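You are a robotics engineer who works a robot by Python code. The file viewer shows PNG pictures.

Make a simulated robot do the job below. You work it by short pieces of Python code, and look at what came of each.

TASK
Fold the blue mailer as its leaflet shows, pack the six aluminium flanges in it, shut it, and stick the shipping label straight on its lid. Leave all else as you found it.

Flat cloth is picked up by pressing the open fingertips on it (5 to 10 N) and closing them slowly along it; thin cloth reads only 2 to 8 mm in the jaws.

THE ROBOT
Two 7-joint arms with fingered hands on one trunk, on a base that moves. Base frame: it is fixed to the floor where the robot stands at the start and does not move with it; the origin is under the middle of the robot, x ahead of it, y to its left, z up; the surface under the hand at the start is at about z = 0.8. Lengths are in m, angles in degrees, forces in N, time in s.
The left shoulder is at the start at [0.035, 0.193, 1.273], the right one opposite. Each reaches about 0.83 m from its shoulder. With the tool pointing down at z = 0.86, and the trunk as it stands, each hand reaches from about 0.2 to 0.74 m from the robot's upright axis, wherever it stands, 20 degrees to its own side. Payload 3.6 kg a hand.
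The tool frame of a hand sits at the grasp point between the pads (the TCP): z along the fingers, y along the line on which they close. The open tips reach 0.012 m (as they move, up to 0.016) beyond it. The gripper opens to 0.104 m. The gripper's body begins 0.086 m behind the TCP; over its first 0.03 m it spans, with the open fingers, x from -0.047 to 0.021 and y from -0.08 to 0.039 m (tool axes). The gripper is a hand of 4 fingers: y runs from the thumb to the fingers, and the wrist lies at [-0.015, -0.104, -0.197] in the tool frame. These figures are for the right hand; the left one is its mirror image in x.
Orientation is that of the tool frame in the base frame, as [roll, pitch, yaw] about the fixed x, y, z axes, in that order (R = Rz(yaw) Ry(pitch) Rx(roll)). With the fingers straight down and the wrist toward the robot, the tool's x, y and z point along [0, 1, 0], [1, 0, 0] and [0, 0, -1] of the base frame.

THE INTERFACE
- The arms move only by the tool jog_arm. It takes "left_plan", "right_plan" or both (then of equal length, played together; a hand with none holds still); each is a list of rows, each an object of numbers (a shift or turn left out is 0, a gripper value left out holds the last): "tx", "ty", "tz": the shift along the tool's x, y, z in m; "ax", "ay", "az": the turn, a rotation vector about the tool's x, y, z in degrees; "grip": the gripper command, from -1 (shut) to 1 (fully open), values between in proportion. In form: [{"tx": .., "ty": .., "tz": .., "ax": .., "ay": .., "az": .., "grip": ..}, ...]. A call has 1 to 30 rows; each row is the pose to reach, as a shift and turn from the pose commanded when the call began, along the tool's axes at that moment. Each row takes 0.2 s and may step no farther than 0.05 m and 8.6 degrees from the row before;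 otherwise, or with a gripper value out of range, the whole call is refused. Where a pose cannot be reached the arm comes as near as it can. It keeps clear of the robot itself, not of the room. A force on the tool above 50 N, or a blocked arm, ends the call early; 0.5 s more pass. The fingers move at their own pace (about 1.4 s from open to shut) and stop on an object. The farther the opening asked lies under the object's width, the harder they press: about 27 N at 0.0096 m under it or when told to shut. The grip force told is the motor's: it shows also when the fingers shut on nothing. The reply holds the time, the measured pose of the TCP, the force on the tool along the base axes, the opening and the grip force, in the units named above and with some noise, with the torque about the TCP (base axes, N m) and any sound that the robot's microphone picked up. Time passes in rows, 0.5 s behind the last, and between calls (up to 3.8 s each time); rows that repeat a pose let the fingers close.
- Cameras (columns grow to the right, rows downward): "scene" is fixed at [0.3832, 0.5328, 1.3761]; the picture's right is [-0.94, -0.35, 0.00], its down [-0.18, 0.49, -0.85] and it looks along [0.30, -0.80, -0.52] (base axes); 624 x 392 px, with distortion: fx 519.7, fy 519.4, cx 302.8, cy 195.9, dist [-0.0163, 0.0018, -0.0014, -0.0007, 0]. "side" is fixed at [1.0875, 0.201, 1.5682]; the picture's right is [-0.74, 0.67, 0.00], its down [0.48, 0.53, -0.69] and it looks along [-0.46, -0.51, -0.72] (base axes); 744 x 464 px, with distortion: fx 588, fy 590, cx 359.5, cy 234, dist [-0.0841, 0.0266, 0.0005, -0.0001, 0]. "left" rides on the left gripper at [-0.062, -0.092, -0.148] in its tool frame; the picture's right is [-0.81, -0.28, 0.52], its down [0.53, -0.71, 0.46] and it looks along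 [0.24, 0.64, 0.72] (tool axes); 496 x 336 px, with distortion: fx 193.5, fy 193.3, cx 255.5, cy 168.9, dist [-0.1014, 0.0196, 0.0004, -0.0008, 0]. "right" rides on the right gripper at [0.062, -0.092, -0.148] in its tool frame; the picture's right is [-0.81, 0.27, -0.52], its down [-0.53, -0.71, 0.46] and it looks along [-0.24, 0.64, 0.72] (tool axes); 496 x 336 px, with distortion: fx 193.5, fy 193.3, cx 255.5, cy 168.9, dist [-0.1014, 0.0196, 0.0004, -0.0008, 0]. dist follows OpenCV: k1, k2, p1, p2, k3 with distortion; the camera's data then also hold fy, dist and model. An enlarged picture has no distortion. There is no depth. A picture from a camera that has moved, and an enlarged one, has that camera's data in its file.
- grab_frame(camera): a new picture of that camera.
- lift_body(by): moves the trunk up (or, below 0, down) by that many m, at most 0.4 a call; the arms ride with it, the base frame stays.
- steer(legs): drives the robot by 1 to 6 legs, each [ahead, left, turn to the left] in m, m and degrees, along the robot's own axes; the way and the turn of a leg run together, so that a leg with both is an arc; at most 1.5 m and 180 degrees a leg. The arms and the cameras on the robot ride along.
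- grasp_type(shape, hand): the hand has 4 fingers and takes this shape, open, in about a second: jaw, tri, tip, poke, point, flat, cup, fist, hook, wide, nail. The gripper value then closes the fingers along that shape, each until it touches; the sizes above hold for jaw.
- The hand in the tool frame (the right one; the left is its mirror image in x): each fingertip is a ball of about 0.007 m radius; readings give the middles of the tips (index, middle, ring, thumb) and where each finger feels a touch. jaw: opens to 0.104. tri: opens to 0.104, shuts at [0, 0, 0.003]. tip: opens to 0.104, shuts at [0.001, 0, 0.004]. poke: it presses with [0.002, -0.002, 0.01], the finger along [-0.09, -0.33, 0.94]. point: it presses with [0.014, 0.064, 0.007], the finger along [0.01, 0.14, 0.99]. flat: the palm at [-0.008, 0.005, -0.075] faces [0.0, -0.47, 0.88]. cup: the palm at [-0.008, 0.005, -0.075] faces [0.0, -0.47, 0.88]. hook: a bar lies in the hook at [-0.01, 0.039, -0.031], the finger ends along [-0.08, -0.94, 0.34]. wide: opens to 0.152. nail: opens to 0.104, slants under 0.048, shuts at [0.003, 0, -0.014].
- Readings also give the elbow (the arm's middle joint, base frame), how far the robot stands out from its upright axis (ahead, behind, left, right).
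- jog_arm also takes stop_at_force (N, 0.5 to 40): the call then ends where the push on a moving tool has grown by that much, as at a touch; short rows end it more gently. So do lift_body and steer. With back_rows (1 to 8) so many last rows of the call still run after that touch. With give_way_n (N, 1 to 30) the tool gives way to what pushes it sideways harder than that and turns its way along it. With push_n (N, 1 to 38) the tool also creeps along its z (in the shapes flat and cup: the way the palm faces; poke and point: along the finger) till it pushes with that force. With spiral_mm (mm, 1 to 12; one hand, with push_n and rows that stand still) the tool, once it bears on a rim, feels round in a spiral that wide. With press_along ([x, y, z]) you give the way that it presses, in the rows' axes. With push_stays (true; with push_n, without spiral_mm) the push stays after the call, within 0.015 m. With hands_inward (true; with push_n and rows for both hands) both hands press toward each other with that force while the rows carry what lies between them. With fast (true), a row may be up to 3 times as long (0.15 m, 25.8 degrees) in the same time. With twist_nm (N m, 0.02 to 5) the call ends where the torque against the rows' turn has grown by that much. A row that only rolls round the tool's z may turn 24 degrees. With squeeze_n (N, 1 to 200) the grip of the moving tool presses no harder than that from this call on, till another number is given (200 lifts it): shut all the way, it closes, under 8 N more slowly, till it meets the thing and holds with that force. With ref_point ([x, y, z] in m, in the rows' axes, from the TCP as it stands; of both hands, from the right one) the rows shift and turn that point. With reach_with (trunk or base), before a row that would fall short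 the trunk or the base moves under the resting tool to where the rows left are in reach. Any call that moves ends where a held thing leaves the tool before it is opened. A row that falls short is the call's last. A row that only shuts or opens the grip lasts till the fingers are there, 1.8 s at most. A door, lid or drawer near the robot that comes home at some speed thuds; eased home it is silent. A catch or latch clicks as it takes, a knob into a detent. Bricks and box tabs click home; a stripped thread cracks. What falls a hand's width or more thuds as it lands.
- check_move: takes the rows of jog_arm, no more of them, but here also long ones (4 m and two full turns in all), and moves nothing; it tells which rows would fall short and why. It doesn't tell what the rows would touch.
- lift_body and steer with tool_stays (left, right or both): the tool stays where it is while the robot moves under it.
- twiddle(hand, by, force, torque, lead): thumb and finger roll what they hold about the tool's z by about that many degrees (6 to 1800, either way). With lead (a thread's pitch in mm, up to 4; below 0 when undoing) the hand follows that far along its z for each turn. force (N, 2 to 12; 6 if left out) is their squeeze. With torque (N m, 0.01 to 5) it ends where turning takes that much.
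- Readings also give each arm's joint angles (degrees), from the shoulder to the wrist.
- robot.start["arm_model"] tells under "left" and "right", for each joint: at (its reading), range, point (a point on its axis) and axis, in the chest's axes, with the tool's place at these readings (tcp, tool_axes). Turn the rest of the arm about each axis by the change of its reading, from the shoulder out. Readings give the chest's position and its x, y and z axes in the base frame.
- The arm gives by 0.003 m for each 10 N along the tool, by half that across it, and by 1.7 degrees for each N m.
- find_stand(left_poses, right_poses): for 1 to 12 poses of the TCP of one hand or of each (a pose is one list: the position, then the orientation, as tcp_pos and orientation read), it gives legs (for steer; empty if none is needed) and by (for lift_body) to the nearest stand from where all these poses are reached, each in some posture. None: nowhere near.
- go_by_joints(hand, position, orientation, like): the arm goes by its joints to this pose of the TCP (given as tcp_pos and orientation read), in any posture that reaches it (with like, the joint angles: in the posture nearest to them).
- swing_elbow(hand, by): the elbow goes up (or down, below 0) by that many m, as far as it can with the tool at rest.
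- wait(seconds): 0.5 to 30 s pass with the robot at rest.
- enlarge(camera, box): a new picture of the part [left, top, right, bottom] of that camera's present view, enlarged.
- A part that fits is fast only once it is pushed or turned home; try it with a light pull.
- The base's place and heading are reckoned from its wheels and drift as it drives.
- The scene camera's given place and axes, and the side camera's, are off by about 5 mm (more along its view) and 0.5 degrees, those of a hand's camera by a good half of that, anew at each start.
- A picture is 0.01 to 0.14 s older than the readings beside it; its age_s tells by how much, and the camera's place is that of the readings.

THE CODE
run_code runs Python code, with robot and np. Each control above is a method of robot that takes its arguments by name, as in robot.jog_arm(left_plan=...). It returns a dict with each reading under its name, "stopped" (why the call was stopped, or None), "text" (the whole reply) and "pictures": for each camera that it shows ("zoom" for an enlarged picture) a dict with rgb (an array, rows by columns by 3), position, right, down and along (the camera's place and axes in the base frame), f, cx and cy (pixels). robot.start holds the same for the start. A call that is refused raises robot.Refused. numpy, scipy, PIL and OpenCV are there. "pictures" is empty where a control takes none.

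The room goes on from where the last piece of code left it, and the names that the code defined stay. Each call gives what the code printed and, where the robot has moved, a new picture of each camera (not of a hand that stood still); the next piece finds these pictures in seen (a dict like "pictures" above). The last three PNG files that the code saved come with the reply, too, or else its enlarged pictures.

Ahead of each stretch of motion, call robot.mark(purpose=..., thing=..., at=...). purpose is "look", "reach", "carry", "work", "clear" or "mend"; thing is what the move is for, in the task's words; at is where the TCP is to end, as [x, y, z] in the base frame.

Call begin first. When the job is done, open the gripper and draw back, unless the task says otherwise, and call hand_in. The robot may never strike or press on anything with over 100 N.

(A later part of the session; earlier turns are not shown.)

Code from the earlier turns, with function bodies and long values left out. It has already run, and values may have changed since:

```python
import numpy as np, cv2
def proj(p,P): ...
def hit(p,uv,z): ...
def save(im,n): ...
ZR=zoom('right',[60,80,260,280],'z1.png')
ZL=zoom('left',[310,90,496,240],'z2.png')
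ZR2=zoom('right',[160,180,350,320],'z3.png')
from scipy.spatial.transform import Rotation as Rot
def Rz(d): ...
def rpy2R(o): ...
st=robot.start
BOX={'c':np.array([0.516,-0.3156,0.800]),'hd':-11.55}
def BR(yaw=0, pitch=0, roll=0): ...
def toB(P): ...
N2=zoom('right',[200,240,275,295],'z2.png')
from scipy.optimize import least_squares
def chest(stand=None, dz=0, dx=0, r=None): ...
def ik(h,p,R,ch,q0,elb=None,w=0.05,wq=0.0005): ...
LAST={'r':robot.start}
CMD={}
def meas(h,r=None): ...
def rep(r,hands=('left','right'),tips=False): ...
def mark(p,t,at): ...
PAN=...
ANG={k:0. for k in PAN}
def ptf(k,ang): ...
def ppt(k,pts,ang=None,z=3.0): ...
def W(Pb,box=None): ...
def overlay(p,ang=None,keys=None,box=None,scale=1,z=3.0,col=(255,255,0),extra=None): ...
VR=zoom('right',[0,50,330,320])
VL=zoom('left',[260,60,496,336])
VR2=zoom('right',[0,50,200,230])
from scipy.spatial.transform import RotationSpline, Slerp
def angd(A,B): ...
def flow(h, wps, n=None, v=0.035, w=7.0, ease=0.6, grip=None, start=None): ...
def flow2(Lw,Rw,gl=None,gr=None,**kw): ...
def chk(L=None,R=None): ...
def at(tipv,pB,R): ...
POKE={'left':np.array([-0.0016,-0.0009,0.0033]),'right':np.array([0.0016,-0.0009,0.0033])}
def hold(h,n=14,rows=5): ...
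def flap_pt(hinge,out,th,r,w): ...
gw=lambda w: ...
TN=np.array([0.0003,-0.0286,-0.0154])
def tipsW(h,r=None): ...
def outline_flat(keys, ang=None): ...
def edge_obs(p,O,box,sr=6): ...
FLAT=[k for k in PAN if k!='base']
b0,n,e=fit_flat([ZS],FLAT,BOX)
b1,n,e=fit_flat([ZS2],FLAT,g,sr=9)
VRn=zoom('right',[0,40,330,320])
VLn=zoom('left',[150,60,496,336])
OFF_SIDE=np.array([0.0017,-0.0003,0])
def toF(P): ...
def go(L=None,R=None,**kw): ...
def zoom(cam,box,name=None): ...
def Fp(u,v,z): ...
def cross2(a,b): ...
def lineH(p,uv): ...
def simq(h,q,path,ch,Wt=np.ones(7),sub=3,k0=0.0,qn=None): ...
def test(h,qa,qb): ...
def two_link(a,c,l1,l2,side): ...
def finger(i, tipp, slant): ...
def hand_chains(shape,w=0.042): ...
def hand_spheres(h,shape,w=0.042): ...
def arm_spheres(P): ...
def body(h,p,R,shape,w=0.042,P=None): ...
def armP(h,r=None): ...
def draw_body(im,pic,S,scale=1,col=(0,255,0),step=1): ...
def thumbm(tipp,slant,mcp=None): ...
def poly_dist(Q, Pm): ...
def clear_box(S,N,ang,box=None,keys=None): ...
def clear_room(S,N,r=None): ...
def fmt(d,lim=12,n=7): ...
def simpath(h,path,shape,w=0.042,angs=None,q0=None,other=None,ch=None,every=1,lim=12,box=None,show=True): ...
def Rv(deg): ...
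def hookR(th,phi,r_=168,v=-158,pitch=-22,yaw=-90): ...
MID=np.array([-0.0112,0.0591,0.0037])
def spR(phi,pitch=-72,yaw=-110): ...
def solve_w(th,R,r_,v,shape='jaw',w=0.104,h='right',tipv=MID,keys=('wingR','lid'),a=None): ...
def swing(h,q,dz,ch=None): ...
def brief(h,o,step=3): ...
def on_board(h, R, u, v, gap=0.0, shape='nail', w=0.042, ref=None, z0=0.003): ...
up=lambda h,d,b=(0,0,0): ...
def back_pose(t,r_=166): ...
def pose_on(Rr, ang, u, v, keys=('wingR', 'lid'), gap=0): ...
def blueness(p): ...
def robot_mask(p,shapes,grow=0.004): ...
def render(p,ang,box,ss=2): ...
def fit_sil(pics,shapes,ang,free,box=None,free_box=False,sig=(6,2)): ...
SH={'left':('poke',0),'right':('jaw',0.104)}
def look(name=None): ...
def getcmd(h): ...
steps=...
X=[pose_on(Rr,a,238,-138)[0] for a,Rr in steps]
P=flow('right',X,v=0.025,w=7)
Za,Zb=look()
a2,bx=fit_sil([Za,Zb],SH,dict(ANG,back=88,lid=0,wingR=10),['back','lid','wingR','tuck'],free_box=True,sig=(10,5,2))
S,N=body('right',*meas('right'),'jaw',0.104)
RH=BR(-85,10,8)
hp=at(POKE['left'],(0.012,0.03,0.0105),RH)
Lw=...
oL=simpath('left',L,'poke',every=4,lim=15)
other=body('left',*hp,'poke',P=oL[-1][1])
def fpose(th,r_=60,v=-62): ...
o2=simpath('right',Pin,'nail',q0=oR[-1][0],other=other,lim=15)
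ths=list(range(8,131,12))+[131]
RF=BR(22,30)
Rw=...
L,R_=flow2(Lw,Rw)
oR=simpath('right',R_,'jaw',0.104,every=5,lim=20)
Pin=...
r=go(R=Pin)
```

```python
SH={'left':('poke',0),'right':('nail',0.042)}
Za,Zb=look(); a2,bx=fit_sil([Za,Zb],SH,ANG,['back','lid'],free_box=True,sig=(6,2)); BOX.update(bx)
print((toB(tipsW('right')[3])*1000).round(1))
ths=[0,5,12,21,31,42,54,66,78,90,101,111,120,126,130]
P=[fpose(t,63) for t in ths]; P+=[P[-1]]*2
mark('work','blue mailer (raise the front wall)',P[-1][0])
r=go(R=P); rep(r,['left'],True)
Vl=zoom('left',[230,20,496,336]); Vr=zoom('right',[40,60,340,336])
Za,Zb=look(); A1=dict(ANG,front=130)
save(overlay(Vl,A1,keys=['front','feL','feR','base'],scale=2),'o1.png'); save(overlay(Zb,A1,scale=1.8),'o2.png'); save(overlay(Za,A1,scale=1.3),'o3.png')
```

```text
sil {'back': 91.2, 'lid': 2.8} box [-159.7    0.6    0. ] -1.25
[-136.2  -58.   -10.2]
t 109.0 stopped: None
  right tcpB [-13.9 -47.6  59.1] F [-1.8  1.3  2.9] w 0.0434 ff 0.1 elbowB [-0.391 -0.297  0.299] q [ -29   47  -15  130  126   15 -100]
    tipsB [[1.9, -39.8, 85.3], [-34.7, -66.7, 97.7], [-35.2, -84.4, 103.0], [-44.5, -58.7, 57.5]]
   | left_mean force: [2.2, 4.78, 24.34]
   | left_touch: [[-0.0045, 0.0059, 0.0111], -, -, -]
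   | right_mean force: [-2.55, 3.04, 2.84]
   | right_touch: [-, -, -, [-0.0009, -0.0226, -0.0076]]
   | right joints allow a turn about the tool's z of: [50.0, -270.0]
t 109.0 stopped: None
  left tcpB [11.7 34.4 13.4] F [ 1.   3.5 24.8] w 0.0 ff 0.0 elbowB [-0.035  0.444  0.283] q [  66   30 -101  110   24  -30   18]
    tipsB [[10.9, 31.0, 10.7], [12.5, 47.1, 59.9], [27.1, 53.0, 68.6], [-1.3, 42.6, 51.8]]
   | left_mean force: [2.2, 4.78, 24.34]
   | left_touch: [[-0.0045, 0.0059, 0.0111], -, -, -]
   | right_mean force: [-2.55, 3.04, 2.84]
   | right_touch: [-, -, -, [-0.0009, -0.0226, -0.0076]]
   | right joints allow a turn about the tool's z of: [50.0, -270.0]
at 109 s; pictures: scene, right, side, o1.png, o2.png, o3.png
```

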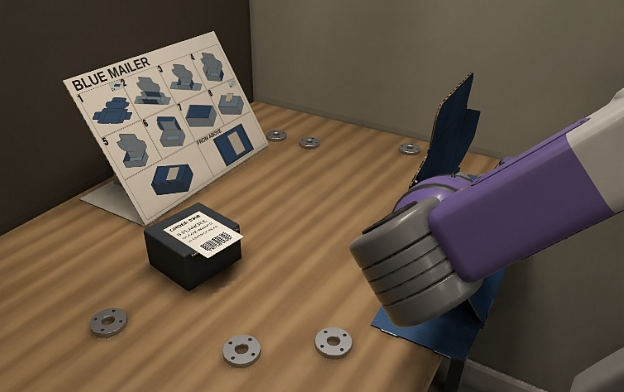

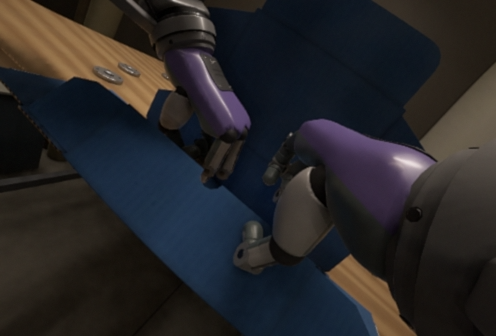

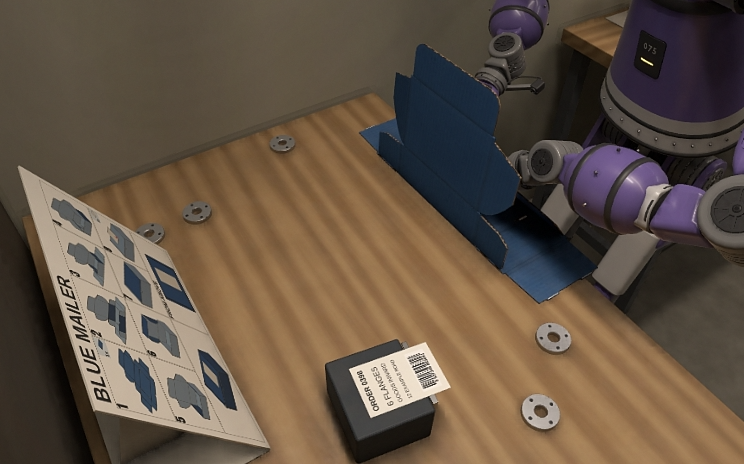

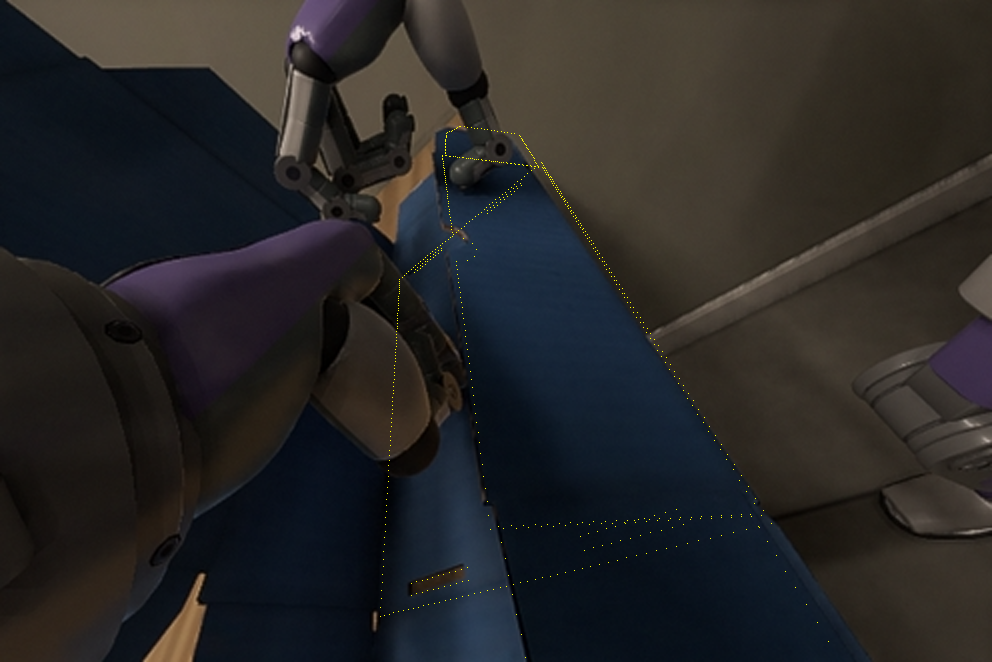

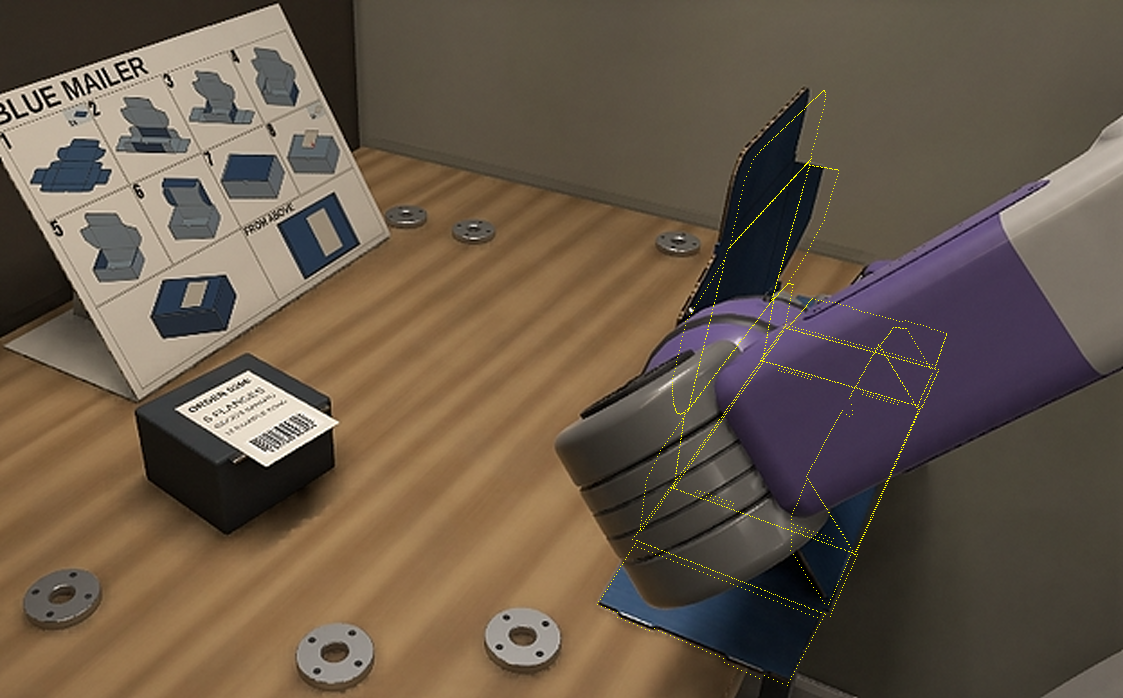

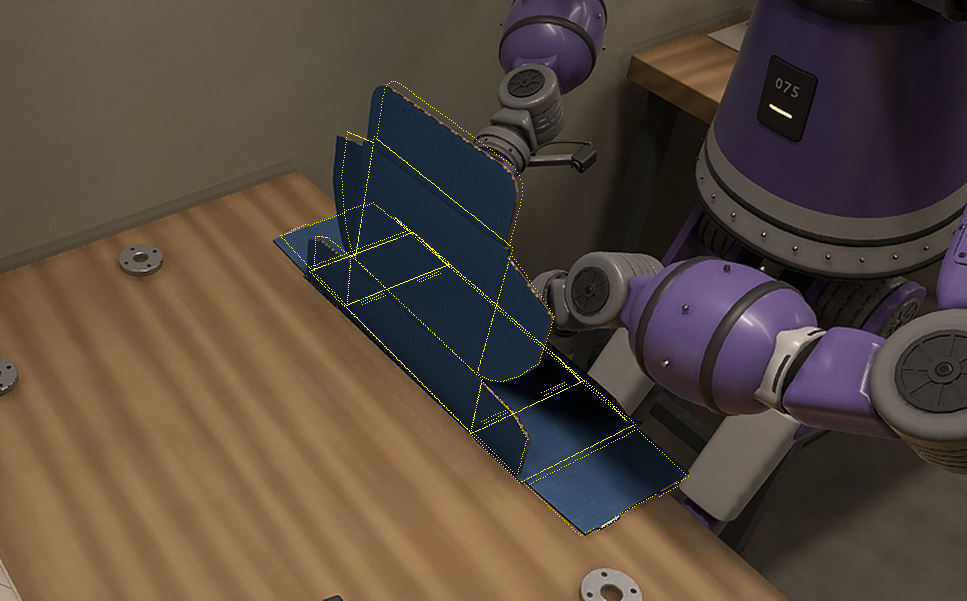

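```python
P=flow('right',[fpose(112,64),fpose(92,68),fpose(78,78,-70)],v=0.022)
oR=simpath('right',P,'nail',angs=dict(ANG,front=90),every=2)
mark('clear','blue mailer (front wall)',P[-1][0])
r=go(R=P)
Za,Zb=look(); a2,bx=fit_sil([Za,Zb],SH,dict(ANG,front=90),['back','lid','front'],free_box=True,sig=(8,4,2))
Vl=zoom('left',[230,20,496,336])
save(overlay(Vl,a2,box=bx,keys=['front','feL','feR','base'],scale=2),'o1.png'); save(overlay(Zb,a2,box=bx,scale=1.8),'o2.png'); save(overlay(Za,a2,box=bx,scale=1.3),'o3.png')
```

```text
0 [ -32   46  -13  131  124   15 -100] e0 elb [-569 -284  304] front/thumb2:-10 front/thumb3:-8 front/thumb1:2
2 [-44  39  -5 134 116   7 -98] e0 elb [-619 -256  325] front/thumb3:5
3 [-48  35  -1 135 114   3 -97] e0 elb [-638 -240  332] 
t 110.4 stopped: None
  right tcpB [-71.7 -58.   77.3] F [-0.  -0.8  0.7] w 0.0428 ff 0.0 elbowB [-0.473 -0.248  0.334] q [-48  34   0 135 114   2 -98]
    tipsB [[-55.9, -50.0, 103.5], [-92.7, -76.8, 116.0], [-93.1, -94.4, 121.4], [-102.1, -69.9, 75.5]]
   | left_touch: [[-0.005, 0.0026, 0.0106], -, -, -]
   | right joints allow a turn about the tool's z of: [50.0, -180.0]
sil {'back': 90.8, 'lid': 2.3, 'front': 91.4} box [-157.1   -3.1    0. ] 0.23
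at 110 s; pictures: scene, right, side, o1.png, o2.png, o3.png
```

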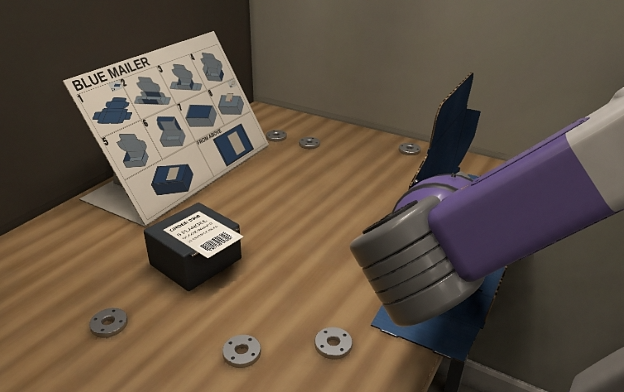

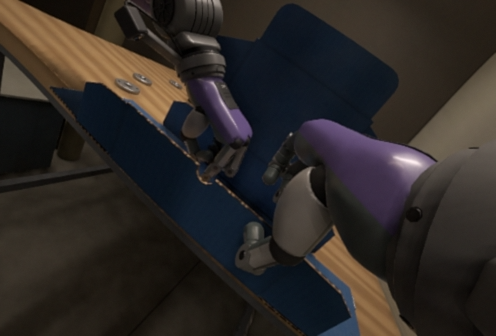

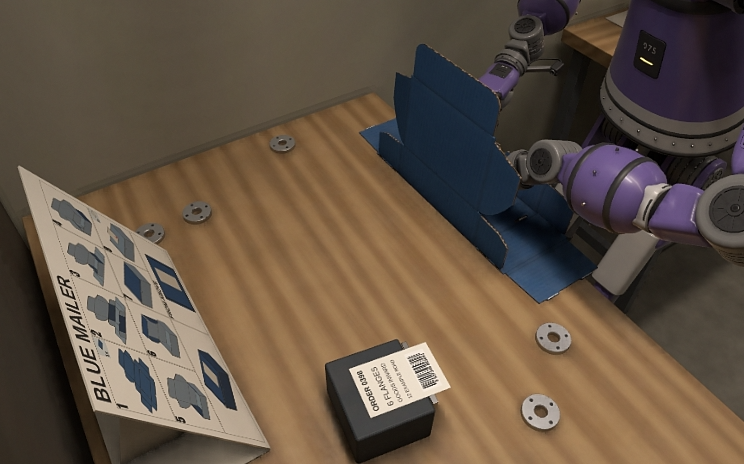

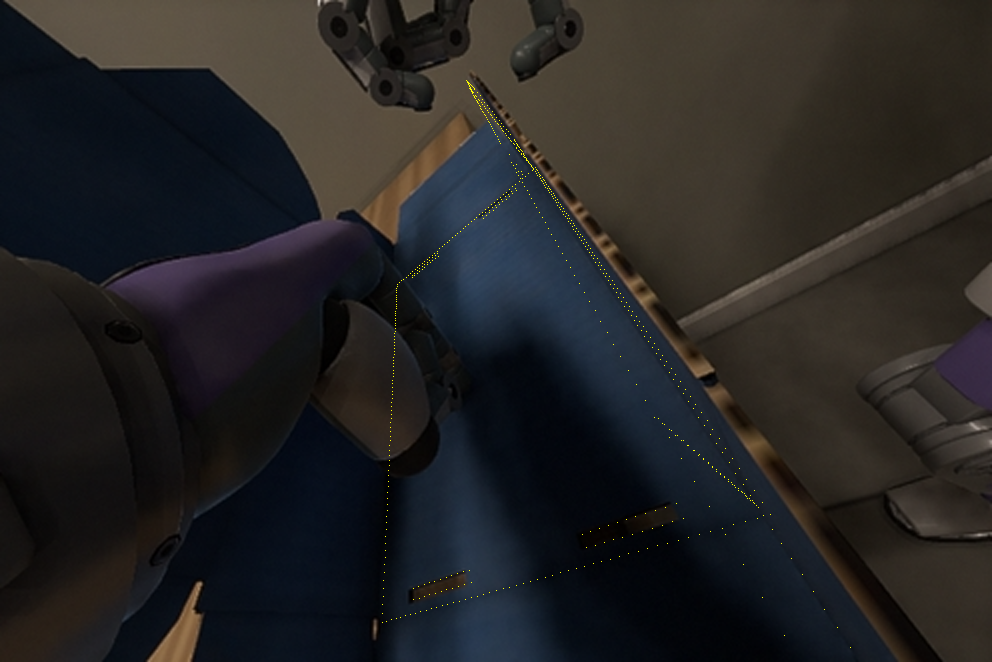

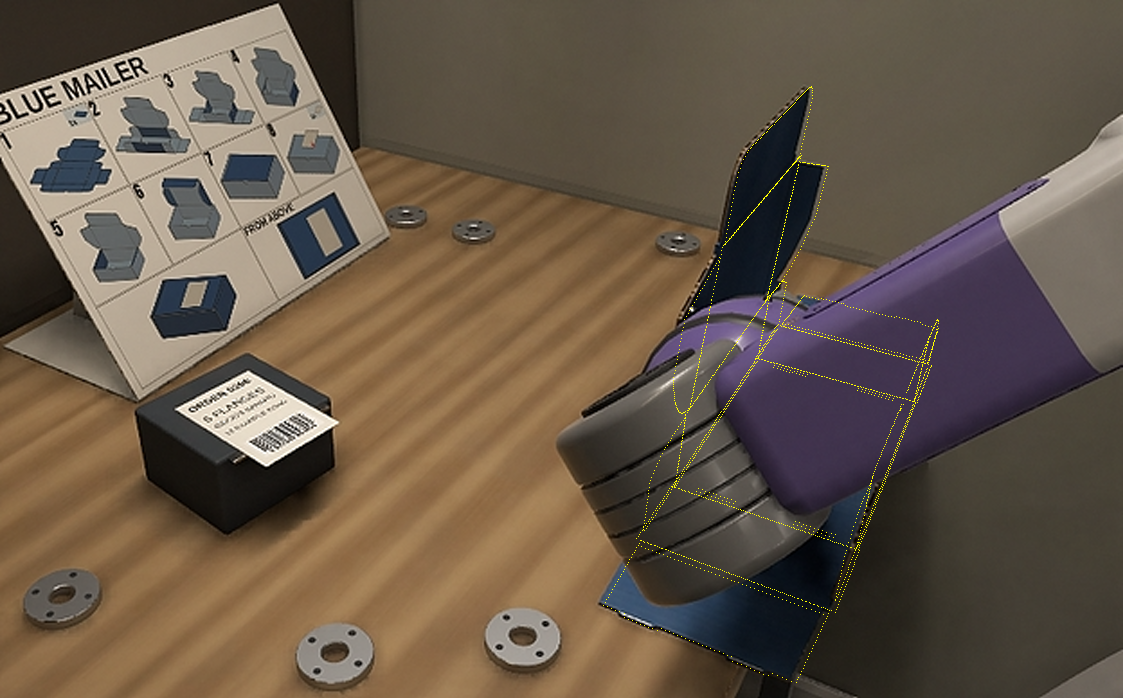

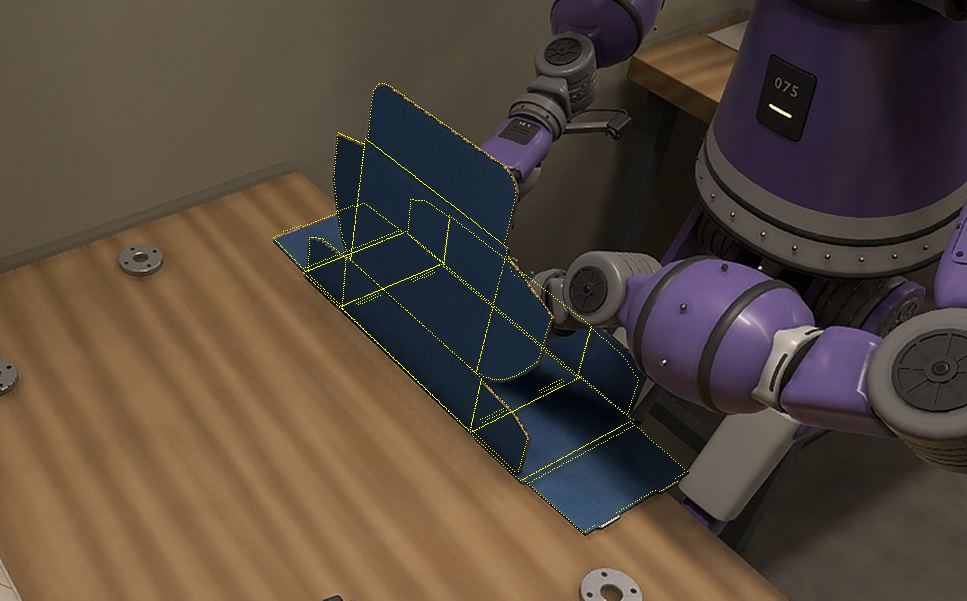

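```python
BOX.update(bx); ANG.update(front=90,back=90.8,lid=2.5)
HS={}
def hs(h,shape,w):
    k=(h,shape,round(w,3))
    if k not in HS: HS[k]=hand_spheres(h,shape,w)
    return HS[k]
def body(h,p,R,shape,w=0.042,P=None):
    S,N=hs(h,shape,w); S=np.c_[S[:,:3]@R.T+p,S[:,3]]
    if P is not None:
        S2,N2=arm_spheres(P); S=np.vstack([S,S2]); N=np.r_[N,N2]
    return S,N
def dist_panels(S,ang,keys,box=None):
    box=box or BOX; Q=(S[:,:3]-box['c'])@Rz(box['hd']); out=[]
    for k in keys:
        R,t=ptf(k,ang); q=(Q-t)@R; d2=poly_dist(q[:,:2],np.array(PAN[k][3])/1000); dz=np.maximum(np.abs(q[:,2]-0.0015)-0.0015,0)
        out.append(np.hypot(d2,dz)-S[:,3])
    return np.array(out)*1000
def ear_tip(k,phi,r_=57,hgt=47,off=8.8,wall=90):
    s=1 if k[2]=='L' else -1; f=1 if k[0]=='b' else -1
    a=dict(ANG,front=wall,back=wall); a[k]=phi
    return ppt(k,[(f*(77+hgt),s*(115.5+r_),1.5-off)],a)[0]
def score_ear(h,k,R_a,R_b,other=None,verbose=False,base=None,r_=57,hgt=47):
    worst=99; info=None
    for phi in (-8,0,25,50,80,105,130):
        s=max(phi,0)/130; R=Slerp([0,1],Rot.from_matrix([R_a,R_b]))(s).as_matrix(); p,_=at(POKE[h],ear_tip(k,phi,r_,hgt),R)
        S,N=body(h,p,R,'poke',0); a=dict(base or ANG); a[k]=max(phi,0); sd_=k[2]
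        keys=[k,'front','back','lid','wing'+sd_,'side'+sd_,'in'+sd_,'base',('f' if k[0]=='b' else 'b')+k[1:]]
        D=dist_panels(S,a,keys); D[0,N=='index2']+=np.where(np.linalg.norm(S[N=='index2',:3]-(p+R@POKE[h]),axis=1)<0.012,50,6)
        dw=((toF(S[:,:3])[:,1]+0.40-S[:,3])*1000).min()
        m=min(D.min(),dw)
        if other is not None: m=min(m,((np.linalg.norm(S[::3,None,:3]-other[0][None,::3,:3],axis=2)-S[::3,None,3]-other[0][None,::3,3]).min())*1000-10)
        if m<worst: worst=m; j=np.unravel_index(D.argmin(),D.shape); info=(phi,keys[j[0]],str(N[j[1]]),round(dw))
    return worst,info
other=body('left',*meas('left'),'poke',0,P=armP('left'))
import itertools,time
t0=time.time()
for k,base in (('feR',ANG),('beR',dict(ANG,feR=88))):
    res=[]
    for yaw,pitch,roll in itertools.product((-30,0,30,60,90),(0,20,40,55),(0,20,40,55)):
        R=BR(yaw,pitch,roll); sc_,info=score_ear('right',k,R,R,other,base=base); res.append((round(sc_,1),yaw,pitch,roll,info))
    res.sort(reverse=True); print(k,time.time()-t0)
    for x in res[:10]: print('  ',x)
```

```text
feR 5.9213292598724365
   (np.float64(4.3), 30, 40, 20, (130, 'feR', 'thumb2', 94))
   (np.float64(3.9), 0, 55, 55, (0, 'feR', 'index1', 4))
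   (np.float64(3.6), 0, 40, 55, (0, 'feR', 'index1', 4))
   (np.float64(2.7), -30, 0, 40, (0, 'feR', 'index1', 106))
   (np.float64(2.6), 0, 20, 20, (0, 'feR', 'index1', 93))
   (np.float64(1.9), 0, 20, 40, (0, 'feR', 'index1', 36))
   (np.float64(1.5), -30, 0, 55, (130, 'front', 'thumb2', 166))
   (np.float64(1.4), -30, 20, 20, (130, 'feR', 'index1', 248))
   (np.float64(1.0), -30, 0, 20, (0, 'feR', 'index1', 148))
   (np.float64(0.7), 90, 20, 0, (130, 'feR', 'index1', 100))
beR 11.58301830291748
   (np.float64(3.1), 0, 20, 40, (0, 'beR', 'index1', 37))
   (np.float64(3.0), 0, 20, 55, (130, 'beR', 'middle0', 91))
   (np.float64(2.0), 0, 20, 20, (0, 'beR', 'index1', 94))
   (np.float64(1.5), -30, 0, 40, (0, 'beR', 'index1', 107))
   (np.float64(0.4), -30, 0, 20, (-8, 'wingR', 'palm', 151))
   (np.float64(0.0), 30, 40, 20, (0, 'beR', 'index1', 7))
   (np.float64(-0.9), 0, 40, 55, (0, 'beR', 'index1', 5))
   (np.float64(-0.9), 0, 0, 55, (130, 'wingR', 'index0', 91))
   (np.float64(-1.1), -30, 0, 55, (0, 'beR', 'index1', 79))
   (np.float64(-1.9), -30, 20, 40, (0, 'beR', 'index1', 128))
at 110 s; pictures: none, as the robot has not moved
```

```python
def score_ear(h,k,R_a,R_b,other=None,base=None,r_=56,hgt=52):
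    worst=99; info=None; sl=Slerp([0,1],Rot.from_matrix([R_a,R_b]))
    for phi in (-10,0,25,50,80,105,130):
        R=sl(max(phi,0)/130).as_matrix(); p,_=at(POKE[h],ear_tip(k,phi,r_,hgt),R)
        S,N=body(h,p,R,'poke',0); a=dict(base or ANG); a[k]=max(phi,0); sd_=k[2]
        keys=[k,'front','back','lid','wing'+sd_,'side'+sd_,'in'+sd_,'base',('f' if k[0]=='b' else 'b')+k[1:]]
        D=dist_panels(S,a,keys); D[0,N=='index2']+=np.where(np.linalg.norm(S[N=='index2',:3]-(p+R@POKE[h]),axis=1)<0.012,50,10); D[0,N=='index1']+=(8 if phi<120 else 5)
        dw=((toF(S[:,:3])[:,1]+0.375-S[:,3])*1000).min()
        m=min(D.min(),dw)
        if other is not None: m=min(m,((np.linalg.norm(S[::3,None,:3]-other[0][None,::3,:3],axis=2)-S[::3,None,3]-other[0][None,::3,3]).min())*1000-10)
        if m<worst: worst=m; j=np.unravel_index(D.argmin(),D.shape); info=(phi,keys[j[0]],str(N[j[1]]),round(dw))
    return worst,info
def cem(f,x0,s0,it=7,n=40,seed=0):
    rng=np.random.default_rng(seed); m=np.array(x0,float); s=np.array(s0,float); best=(-1e9,None,None)
    for i in range(it):
        X=m+s*rng.standard_normal((n,len(m))); X[0]=m; F=[f(x) for x in X]; o=np.argsort([-a[0] for a in F])[:max(5,n//6)]
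        if F[o[0]][0]>best[0]: best=(F[o[0]][0],X[o[0]].copy(),F[o[0]][1])
        m=X[o].mean(0); s=0.4*s+0.6*X[o].std(0)+0.5
    return best
SOL={}
for k,base,x0 in (('feR',ANG,[20,30,20,20,30,25]),('beR',dict(ANG,feR=88),[0,15,35,5,20,45])):
    def f(x):
        Ra,Rb=BR(*x[:3]),BR(*x[3:]); sc_,info=score_ear('right',k,Ra,Rb,other,base=base); return min(sc_,13)-0.04*angd(Ra,Rb)-0.02*angd(Ra,BR(*x0[:3])),(round(sc_,1),info)
    b=cem(f,x0,[15,12,12,15,12,12]); SOL[k]=b[1]; print(k,b[1].round(0),b[2])
```

```text
feR [ 8. 35. 22. 11. 19. 24.] (np.float64(13.0), (130, 'feR', 'index1', 114))
beR [ -3.   9.  36. -13.  23.  28.] (np.float64(13.0), (0, 'beR', 'index2', 30))
at 110 s; pictures: none, as the robot has not moved
```

```python
def ear_path(h,k,x,phis=(-8,5,20,36,53,70,87,103,117,126,130),r_=56,hgt=52):
    sl=Slerp([0,1],Rot.from_matrix([BR(*x[:3]),BR(*x[3:])]))
    return [at(POKE[h],ear_tip(k,ph,r_,hgt),sl(np.clip(ph/130,0,1)).as_matrix()) for ph in phis]
xf=np.array([8,35,22,11,19,24.]); xb=np.array([-3,9,36,-13,23,28.])
Rf=BR(*xf[:3]); Rb_=BR(*xb[:3])
P0=flow('right',[at(POKE['right'],(-0.118,-0.168,0.088),Rf)],v=0.03)
E1=ear_path('right','feR',xf)
P1=flow('right',[E1[0]],start=P0[-1][:2],v=0.02)+E1[1:]
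o0=simpath('right',P0,'nail',every=2,other=other,lim=20)
A=[ANG]*(len(P1)-10)+[dict(ANG,feR=p) for p in (5,20,36,53,70,87,103,117,126,130)]
o1=simpath('right',P1,'poke',0,angs=A,q0=o0[-1][0],other=other,every=3,lim=15)
E2=ear_path('right','beR',xb)
back1=ear_path('right','feR',xf,(108,84))
P2=flow('right',back1+[at(POKE['right'],(0.02,-0.175,0.058),BR(3,14,28)),at(POKE['right'],(0.066,-0.206,0.058),BR(0,10,30)),at(POKE['right'],(0.097,-0.200,0.056),BR(-2,9,32)),E2[0]],start=E1[-1],v=0.028)
o2=simpath('right',P2,'poke',0,angs=dict(ANG,feR=88),q0=o1[-1][0],other=other,lim=25)
o3=simpath('right',E2[1:],'poke',0,angs=[dict(ANG,feR=88,beR=p) for p in (5,20,36,53,70,87,103,117,126,130)],q0=o2[-1][0],other=other,lim=15,every=3)
```

```text
0 [-50  27   8 133 116  -9 -97] e0 elb [-659 -209  332] 
2 [-50  20  24 124 131 -32 -99] e0 elb [-673 -181  333] 
4 [-50  21  31 116 140 -44 -97] e0 elb [-669 -188  333] 
0 [-48  22  29 114 140 -44 -97] e0 elb [-663 -191  323] 
3 [-41  25  25 109 138 -41 -96] e0 elb [-638 -206  299] feR/index2:0 feR/index1:9
6 [-38  37  18 113 134 -27 -84] e0 elb [-602 -258  306] feR/index2:-0 feR/index1:10
9 [-36  52   5 120 130  -9 -72] e0 elb [-555 -311  331] feR/index2:-0 feR/index1:9
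12 [-34  60  -3 124 131   1 -69] e0 elb [-526 -335  349] feR/index2:-0 feR/index1:8 wall/elbow:8
0 [-35  56   1 122 130  -4 -70] e0 elb [-542 -323  339] feR/index1:3 feR/index2:3 feR/middle2:9 feR/middle1:9 feR/thumb3:14 feR/thumb2:15 feR/ring1:17
1 [-36  48   8 118 130 -13 -74] e0 elb [-568 -299  324] feR/index2:-4 feR/index1:6 feR/thumb3:22 feR/middle2:22 feR/middle1:22
2 [-37  51  10 116 132 -14 -70] e0 elb [-557 -311  333] feR/index2:19
3 [-34  62   8 113 137 -10 -61] e0 elb [-515 -343  358] wall/elbow:0 wall/forearm:18
4 [-28  68   3 108 140 -10 -56] e0 elb [-482 -357  370] wall/elbow:-14 wall/forearm:-1
5 [-17  73  -6 103 142 -11 -51] e0 elb [-452 -364  375] wall/elbow:-21 wall/forearm:-12 beR/index2:14
6 [  1  74 -23 100 141 -10 -44] e0 elb [-424 -364  369] wall/elbow:-21 wall/forearm:-10 beR/index2:13
7 [  2  72 -24  99 141 -11 -44] e0 elb [-424 -361  360] wall/elbow:-18 wall/forearm:-5 beR/index2:11 beR/index1:22
8 [  3  71 -25 101 141  -9 -43] e0 elb [-425 -358  353] wall/elbow:-15 wall/forearm:3 beR/index2:8 beR/index1:14 beR/middle2:22 beR/middle1:22 beR/thumb3:24
0 [ -5  70 -18 103 142  -8 -46] e0 elb [-439 -358  354] wall/elbow:-15 beR/index2:1 wall/forearm:3 beR/index1:8
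3 [-26  62  -2 114 138   1 -54] e0 elb [-500 -342  344] beR/index2:0 wall/elbow:1 beR/index1:11
6 [-28  55  -8 123 132  15 -61] e0 elb [-529 -317  319] beR/index2:-1 beR/index1:10 wingR/middle0:15 wingR/middle1:15
9 [-23  51 -15 124 131  23 -66] e0 elb [-528 -301  295] beR/index2:-1 beR/index1:8 wingR/middle0:14 wingR/middle1:14
at 110 s; pictures: none, as the robot has not moved
```

```python
ch=chest(r=LAST['r'])
full=P1+P2+E2[1:]
for ev,ez in [(-0.10,0.25),(-0.14,0.27),(-0.18,0.3)]:
  for seed in ([-40,20,10,115,140,-40,-90],[-40,20,10,115,-40,40,90]):
    q,ep,er,PP=ik('right',*P0[-1][:2],ch,seed,Fp(-0.68,ev,ez),w=0.3)
    o=simq('right',q,full,ch); E=np.array([toF(x[1][3]) for x in o]); Q=np.array([x[0] for x in o])
    print(q.round(0),toF(PP[3]).round(3),'min v',E[:,1].min().round(3),'max v',E[:,1].max().round(3),'end',Q[-1].round(0),'err',round(max(x[2] for x in o),4),'j5',Q[:,4].min().round(),Q[:,4].max().round())
```

```text
[-37.   4.  43. 116. 116. -63. -79.] [-0.651 -0.104  0.268] min v -0.246 max v -0.094 end [-22.   4.  16. 124.  57. -31. -22.] err 0.0 j5 57.0 116.0
[-37.   4.  43. 116. -64.  63. 101.] [-0.651 -0.104  0.268] min v -0.246 max v -0.094 end [ -22.    4.   16.  124. -123.   31.  158.] err 0.0 j5 -123.0 -64.0
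[-41.  10.  39. 116. 123. -56. -84.] [-0.663 -0.132  0.29 ] min v -0.302 max v -0.134 end [-25.  14.   9. 124.  49. -22.  -6.] err 0.0 j5 49.0 122.0
[-41.  10.  39. 116. -57.  56.  96.] [-0.663 -0.131  0.29 ] min v -0.302 max v -0.134 end [ -24.   13.   10.  124. -130.   23.  172.] err 0.0004 j5 -130.0 -58.0
[-47.  17.  33. 116. 133. -48. -92.] [-0.669 -0.168  0.317] min v -0.358 max v -0.171 end [-19.  57. -22. 124. 124.  29. -56.] err 0.0 j5 114.0 133.0
[-47.  17.  33. 116. -47.  48.  88.] [-0.669 -0.168  0.317] min v -0.358 max v -0.171 end [-19.  57. -22. 124. -56. -29. 124.] err 0.0 j5 -66.0 -47.0
at 110 s; pictures: none, as the robot has not moved
```

```python
mark('reach','blue mailer (front right ear)',E1[0][0])
r=go(R=P0,quiet=True)
r=robot.swing_elbow(hand='right',by=float(0.268-toF(r['right_elbow'])[2])); LAST['r']=r; print(toF(r['right_elbow']),r['right_joint angles'])
r=robot.grasp_type(shape='poke',hand='right'); LAST['r']=r; print(getcmd('right'))
P1=flow('right',[E1[0]],v=0.02)+E1[1:]+[E1[-1]]
o=simq('right',r['right_joint angles'],P1+P2+E2[1:],chest(r=r)); print(np.array([toF(x[1][3]) for x in o])[:,1].min())
mark('work','blue mailer (front right ear)',E1[-1][0])
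r=go(R=P1); rep(r,['left'],True)
SH={'left':('poke',0),'right':('poke',0)}
Vl=zoom('left',[260,20,440,170]); Vr=zoom('right',[130,80,340,260])
A1=dict(ANG,feR=130)
save(overlay(Vl,A1,keys=['front','feR','beR','base'],scale=2),'o1.png'); save(overlay(Vr,A1,keys=['front','feR','beR','base'],scale=2),'o2.png')
```

```text
[-0.651  -0.1084  0.2716] [-37.1, 4.9, 42.2, 114.8, 117.4, -61.9, -80.4]
[ 0.3214 -0.4048 -1.413 ]
-0.25295759061954526
t 118.7 stopped: None
  right tcpB [-29.8 -88.8  57.9] F [ 0.1 -2.   0.4] w 0.0001 ff 0.1 elbowB [-0.439 -0.221  0.271] q [-31  30  13 124  82 -32 -35]
    tipsB [[-28.9, -85.7, 56.7], [-40.2, -118.6, 91.7], [-40.5, -137.2, 92.9], [-43.1, -102.7, 94.8]]
   | left_touch: [[-0.0058, -0.005, 0.0084], -, -, -]
   | right_touch: [-, -, -, [0.0101, -0.0237, -0.0255]]
   | right joints allow a turn about the tool's z of: [40.0, -270.0]
t 118.7 stopped: None
  left tcpB [ 7.6 32.9 11.9] F [ 0.2 -4.4 24.8] w 0.0 ff 0.0 elbowB [-0.027  0.442  0.283] q [  66   30 -101  109   24  -30   18]
    tipsB [[2.9, 39.3, 10.9], [8.9, 45.4, 58.4], [23.7, 50.9, 67.1], [-5.0, 41.3, 50.4]]
   | left_touch: [[-0.0058, -0.005, 0.0084], -, -, -]
   | right_touch: [-, -, -, [0.0101, -0.0237, -0.0255]]
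   | right joints allow a turn about the tool's z of: [40.0, -270.0]
at 119 s; pictures: scene, right, side, o1.png, o2.png
```

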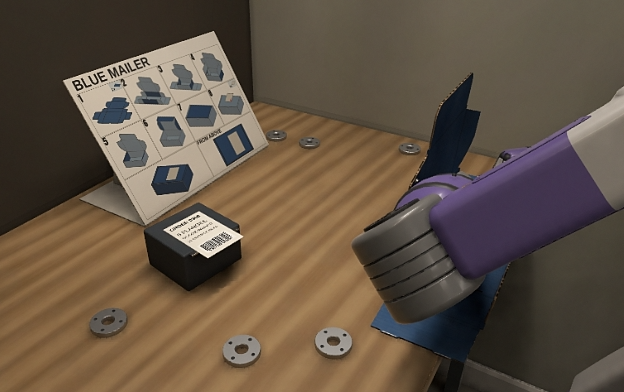

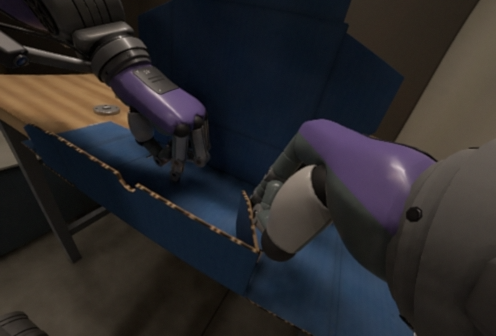

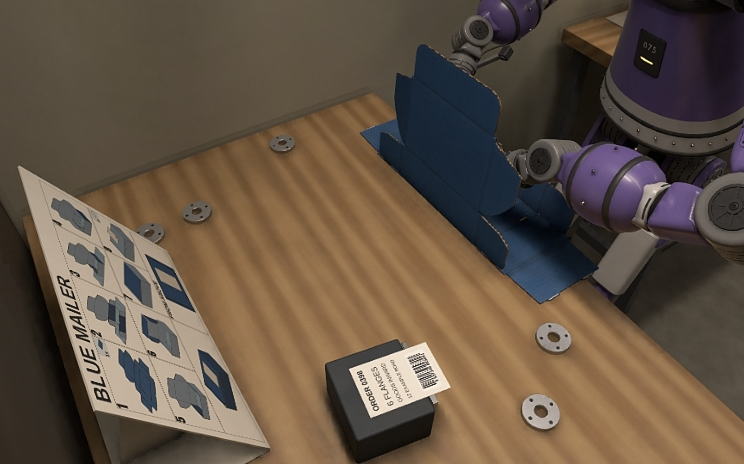

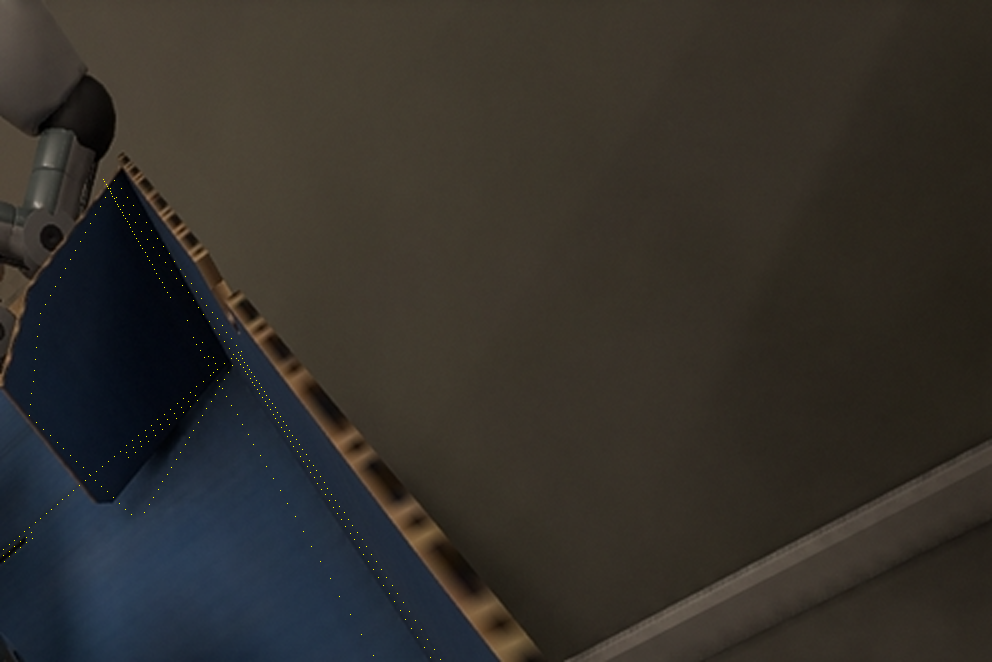

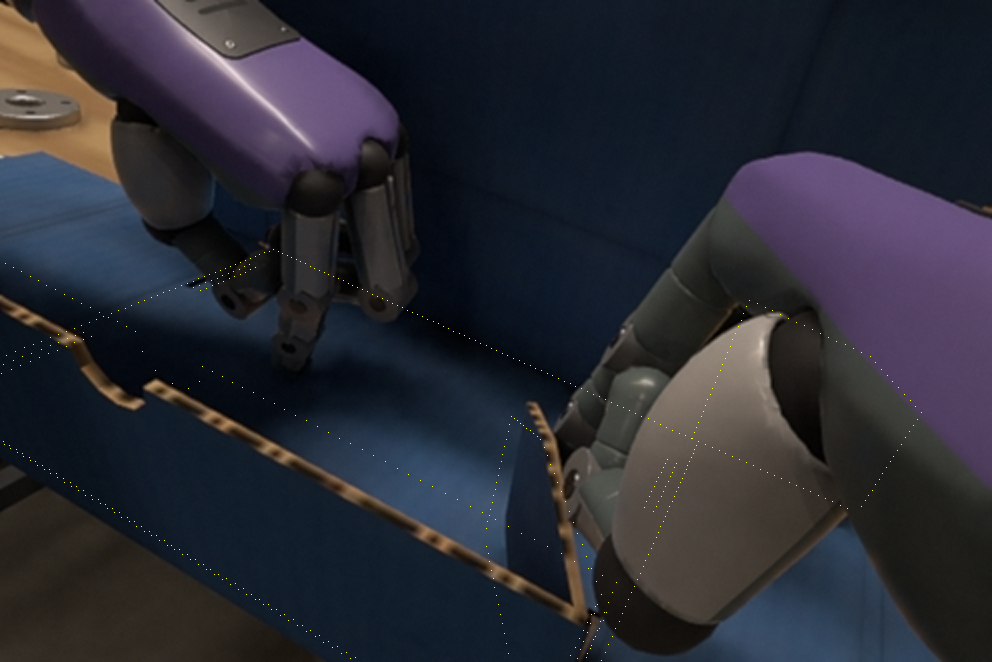

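```python
def corr(p,x):
    q=dict(p); M=np.c_[p['right'],p['down'],p['along']]; M2=M@Rot.from_rotvec(np.radians(x[3:6])).as_matrix()
    q['position']=p['position']+M@(np.array(x[:3])/1000); q['right'],q['down'],q['along']=M2.T; return q
A0={k:0. for k in PAN}; O=outline_flat(FLAT,A0)
bx0={'c':b0['c']+OFF_SIDE,'hd':b0['hd']}; bx1={'c':b1['c']+OFF_SIDE,'hd':b1['hd']}; bxS={'c':b0['c'].copy(),'hd':b0['hd']}
def calib(views,pts,x0=None):
    x=np.zeros(6) if x0 is None else x0
    for it in range(3):
        OB=[(p,bx_,edge_obs(corr(p,x),O,bx_,8 if it==0 else 5),wt) for p,bx_,wt in views]
        def res(x):
            e=[]
            for p,bx_,ob,wt in OB:
                if not ob: continue
                q=corr(p,x); idx=[o[0] for o in ob]; uv=np.array([o[1] for o in ob]); d=np.array([o[2] for o in ob]); s=np.linalg.norm(d,axis=1)
                e.append(wt*((proj(q,W(O[idx,0],bx_))-uv)*d).sum(1)/s**2/np.sqrt(len(ob)/20))
            for p,Pw,uv,wt in pts:
                q=corr(p,x); e.append(wt*(proj(q,Pw)[0]-uv)/p['f']*np.linalg.norm(Pw-p['position'])*1000)
            return np.concatenate(e+[x[:3]/4,x[3:]/0.4])
        s=least_squares(res,x,loss='soft_l1',f_scale=1.0); x=s.x
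    print([len(o[2]) for o in OB],x.round(2),'med',np.median(np.abs(s.fun)).round(2),'pts',s.fun[-6-2*len(pts):-6].round(1)); return x
thR=np.array(st['right_tcp_pos'])+rpy2R(st['right_orientation'])@np.array(st['right_fingertips'][3])
xR=calib([(VR,bx0,1),(VR2,bx0,1),(VRn,bx1,1),(ZR,bxS,0.5),(ZR2,bxS,0.5)],[(N2,thR,np.array([205,208]),0.6)])
xL=calib([(VL,bx0,1),(VLn,bx1,1),(ZL,bxS,0.5)],[])
save(overlay(corr(VR,xR),A0,box=bx0,scale=2),'o1.png'); save(overlay(corr(VLn,xL),A0,box=bx1,scale=2),'o2.png')
print(proj(corr(N2,xR),thR))
```

```text
[181, 133, 52, 198, 98] [-1.14 -3.6  -0.12  0.17 -0.11  0.1 ] med 0.25 pts [ 2.8 -1.2]
[123, 41, 73] [-2.29  8.56 -0.5   1.48  0.07 -0.51] med 0.37 pts []
[[235.3224 195.454 ]]
at 119 s; pictures: o1.png, o2.png
```

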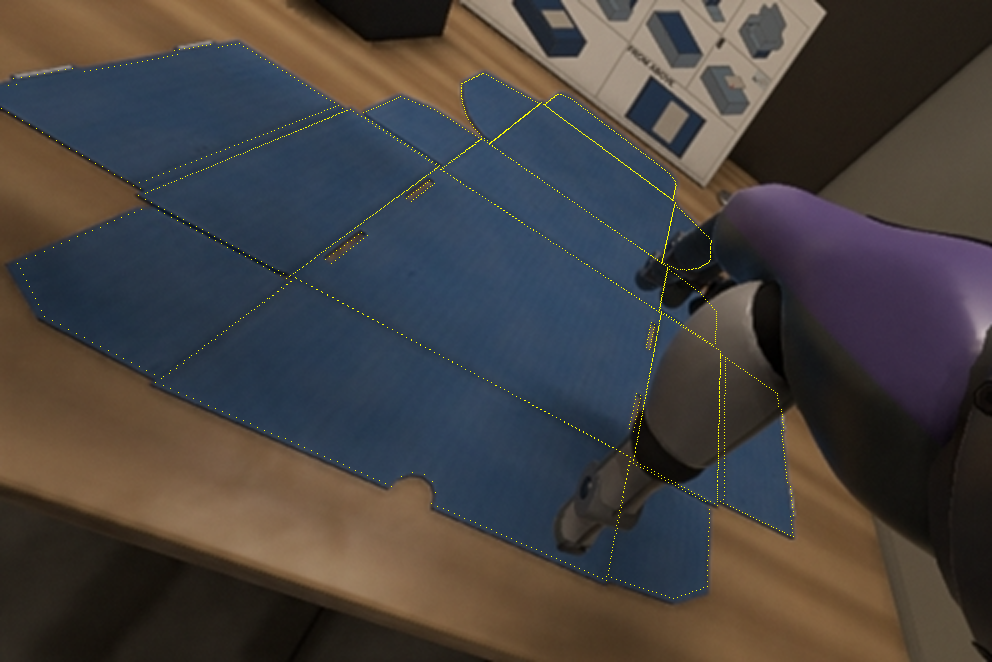

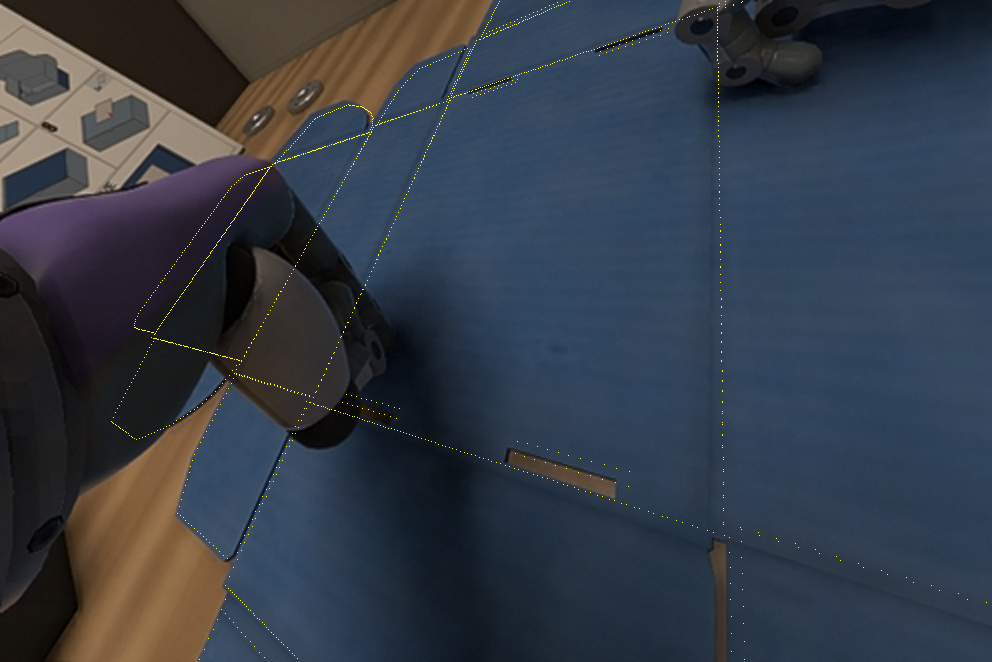

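```python
a_=toB(hit(Vl,(232/2,362/2),0.8045))*1000; b_=toB(hit(Vl,(110/2,502/2),0.8045))*1000; print(a_,b_,np.linalg.norm(b_-a_),90+np.degrees(np.arctan2(*(b_-a_)[1::-1])))
a_=toB(hit(Vr,(582/2,612/2),0.8735))*1000; b_=toB(hit(Vr,(550/2,440/2),0.870))*1000; c_=toB(hit(Vr,(532/2,404/2),0.856))*1000;print(a_,b_,c_,90+np.degrees(np.arctan2(*(b_-a_)[1::-1])))
print(toB(hit(Vr,(582/2,614/2),0.876))*1000,toB(hit(Vr,(148/2,386/2),0.876))*1000,toB(hit(Vr,(72/2,338/2),0.876))*1000)
Za,Zb=look(); a2,bx=fit_sil([Za,Zb],SH,dict(ANG,feR=120),['back','lid','front'],free_box=True,sig=(5,2))
print(LAST['r']['right_fingertips'],LAST['r']['left_fingertips'])
```

```text
[ -73.7449 -111.7524    4.5   ] [-14.105 -89.3     4.5  ] 63.72622665199799 110.62970104755998
[ -83.3053 -112.7363   73.5   ] [-39.9874 -86.052   70.    ] [-12.9969 -70.1926  56.    ] 121.6335536615517
[ -85.5982 -113.0816   76.    ] [-87.2743  -8.4015  76.    ] [-85.7577  16.933   76.    ]
sil {'back': 88.1, 'lid': 5.9, 'front': 86.6} box [-158.1   -1.4    0. ] 0.06
[[0.002, 0.001, 0.0027], [-0.0096, -0.004, -0.0451], [-0.0252, -0.0072, -0.0547], [0.0063, -0.0028, -0.0411]] [[-0.004, -0.0069, -0.0007], [0.0087, -0.0041, -0.0472], [0.025, -0.0068, -0.0544], [-0.0065, -0.0026, -0.0408]]
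at 119 s; pictures: 254_zoom.png, 255_zoom.png
```

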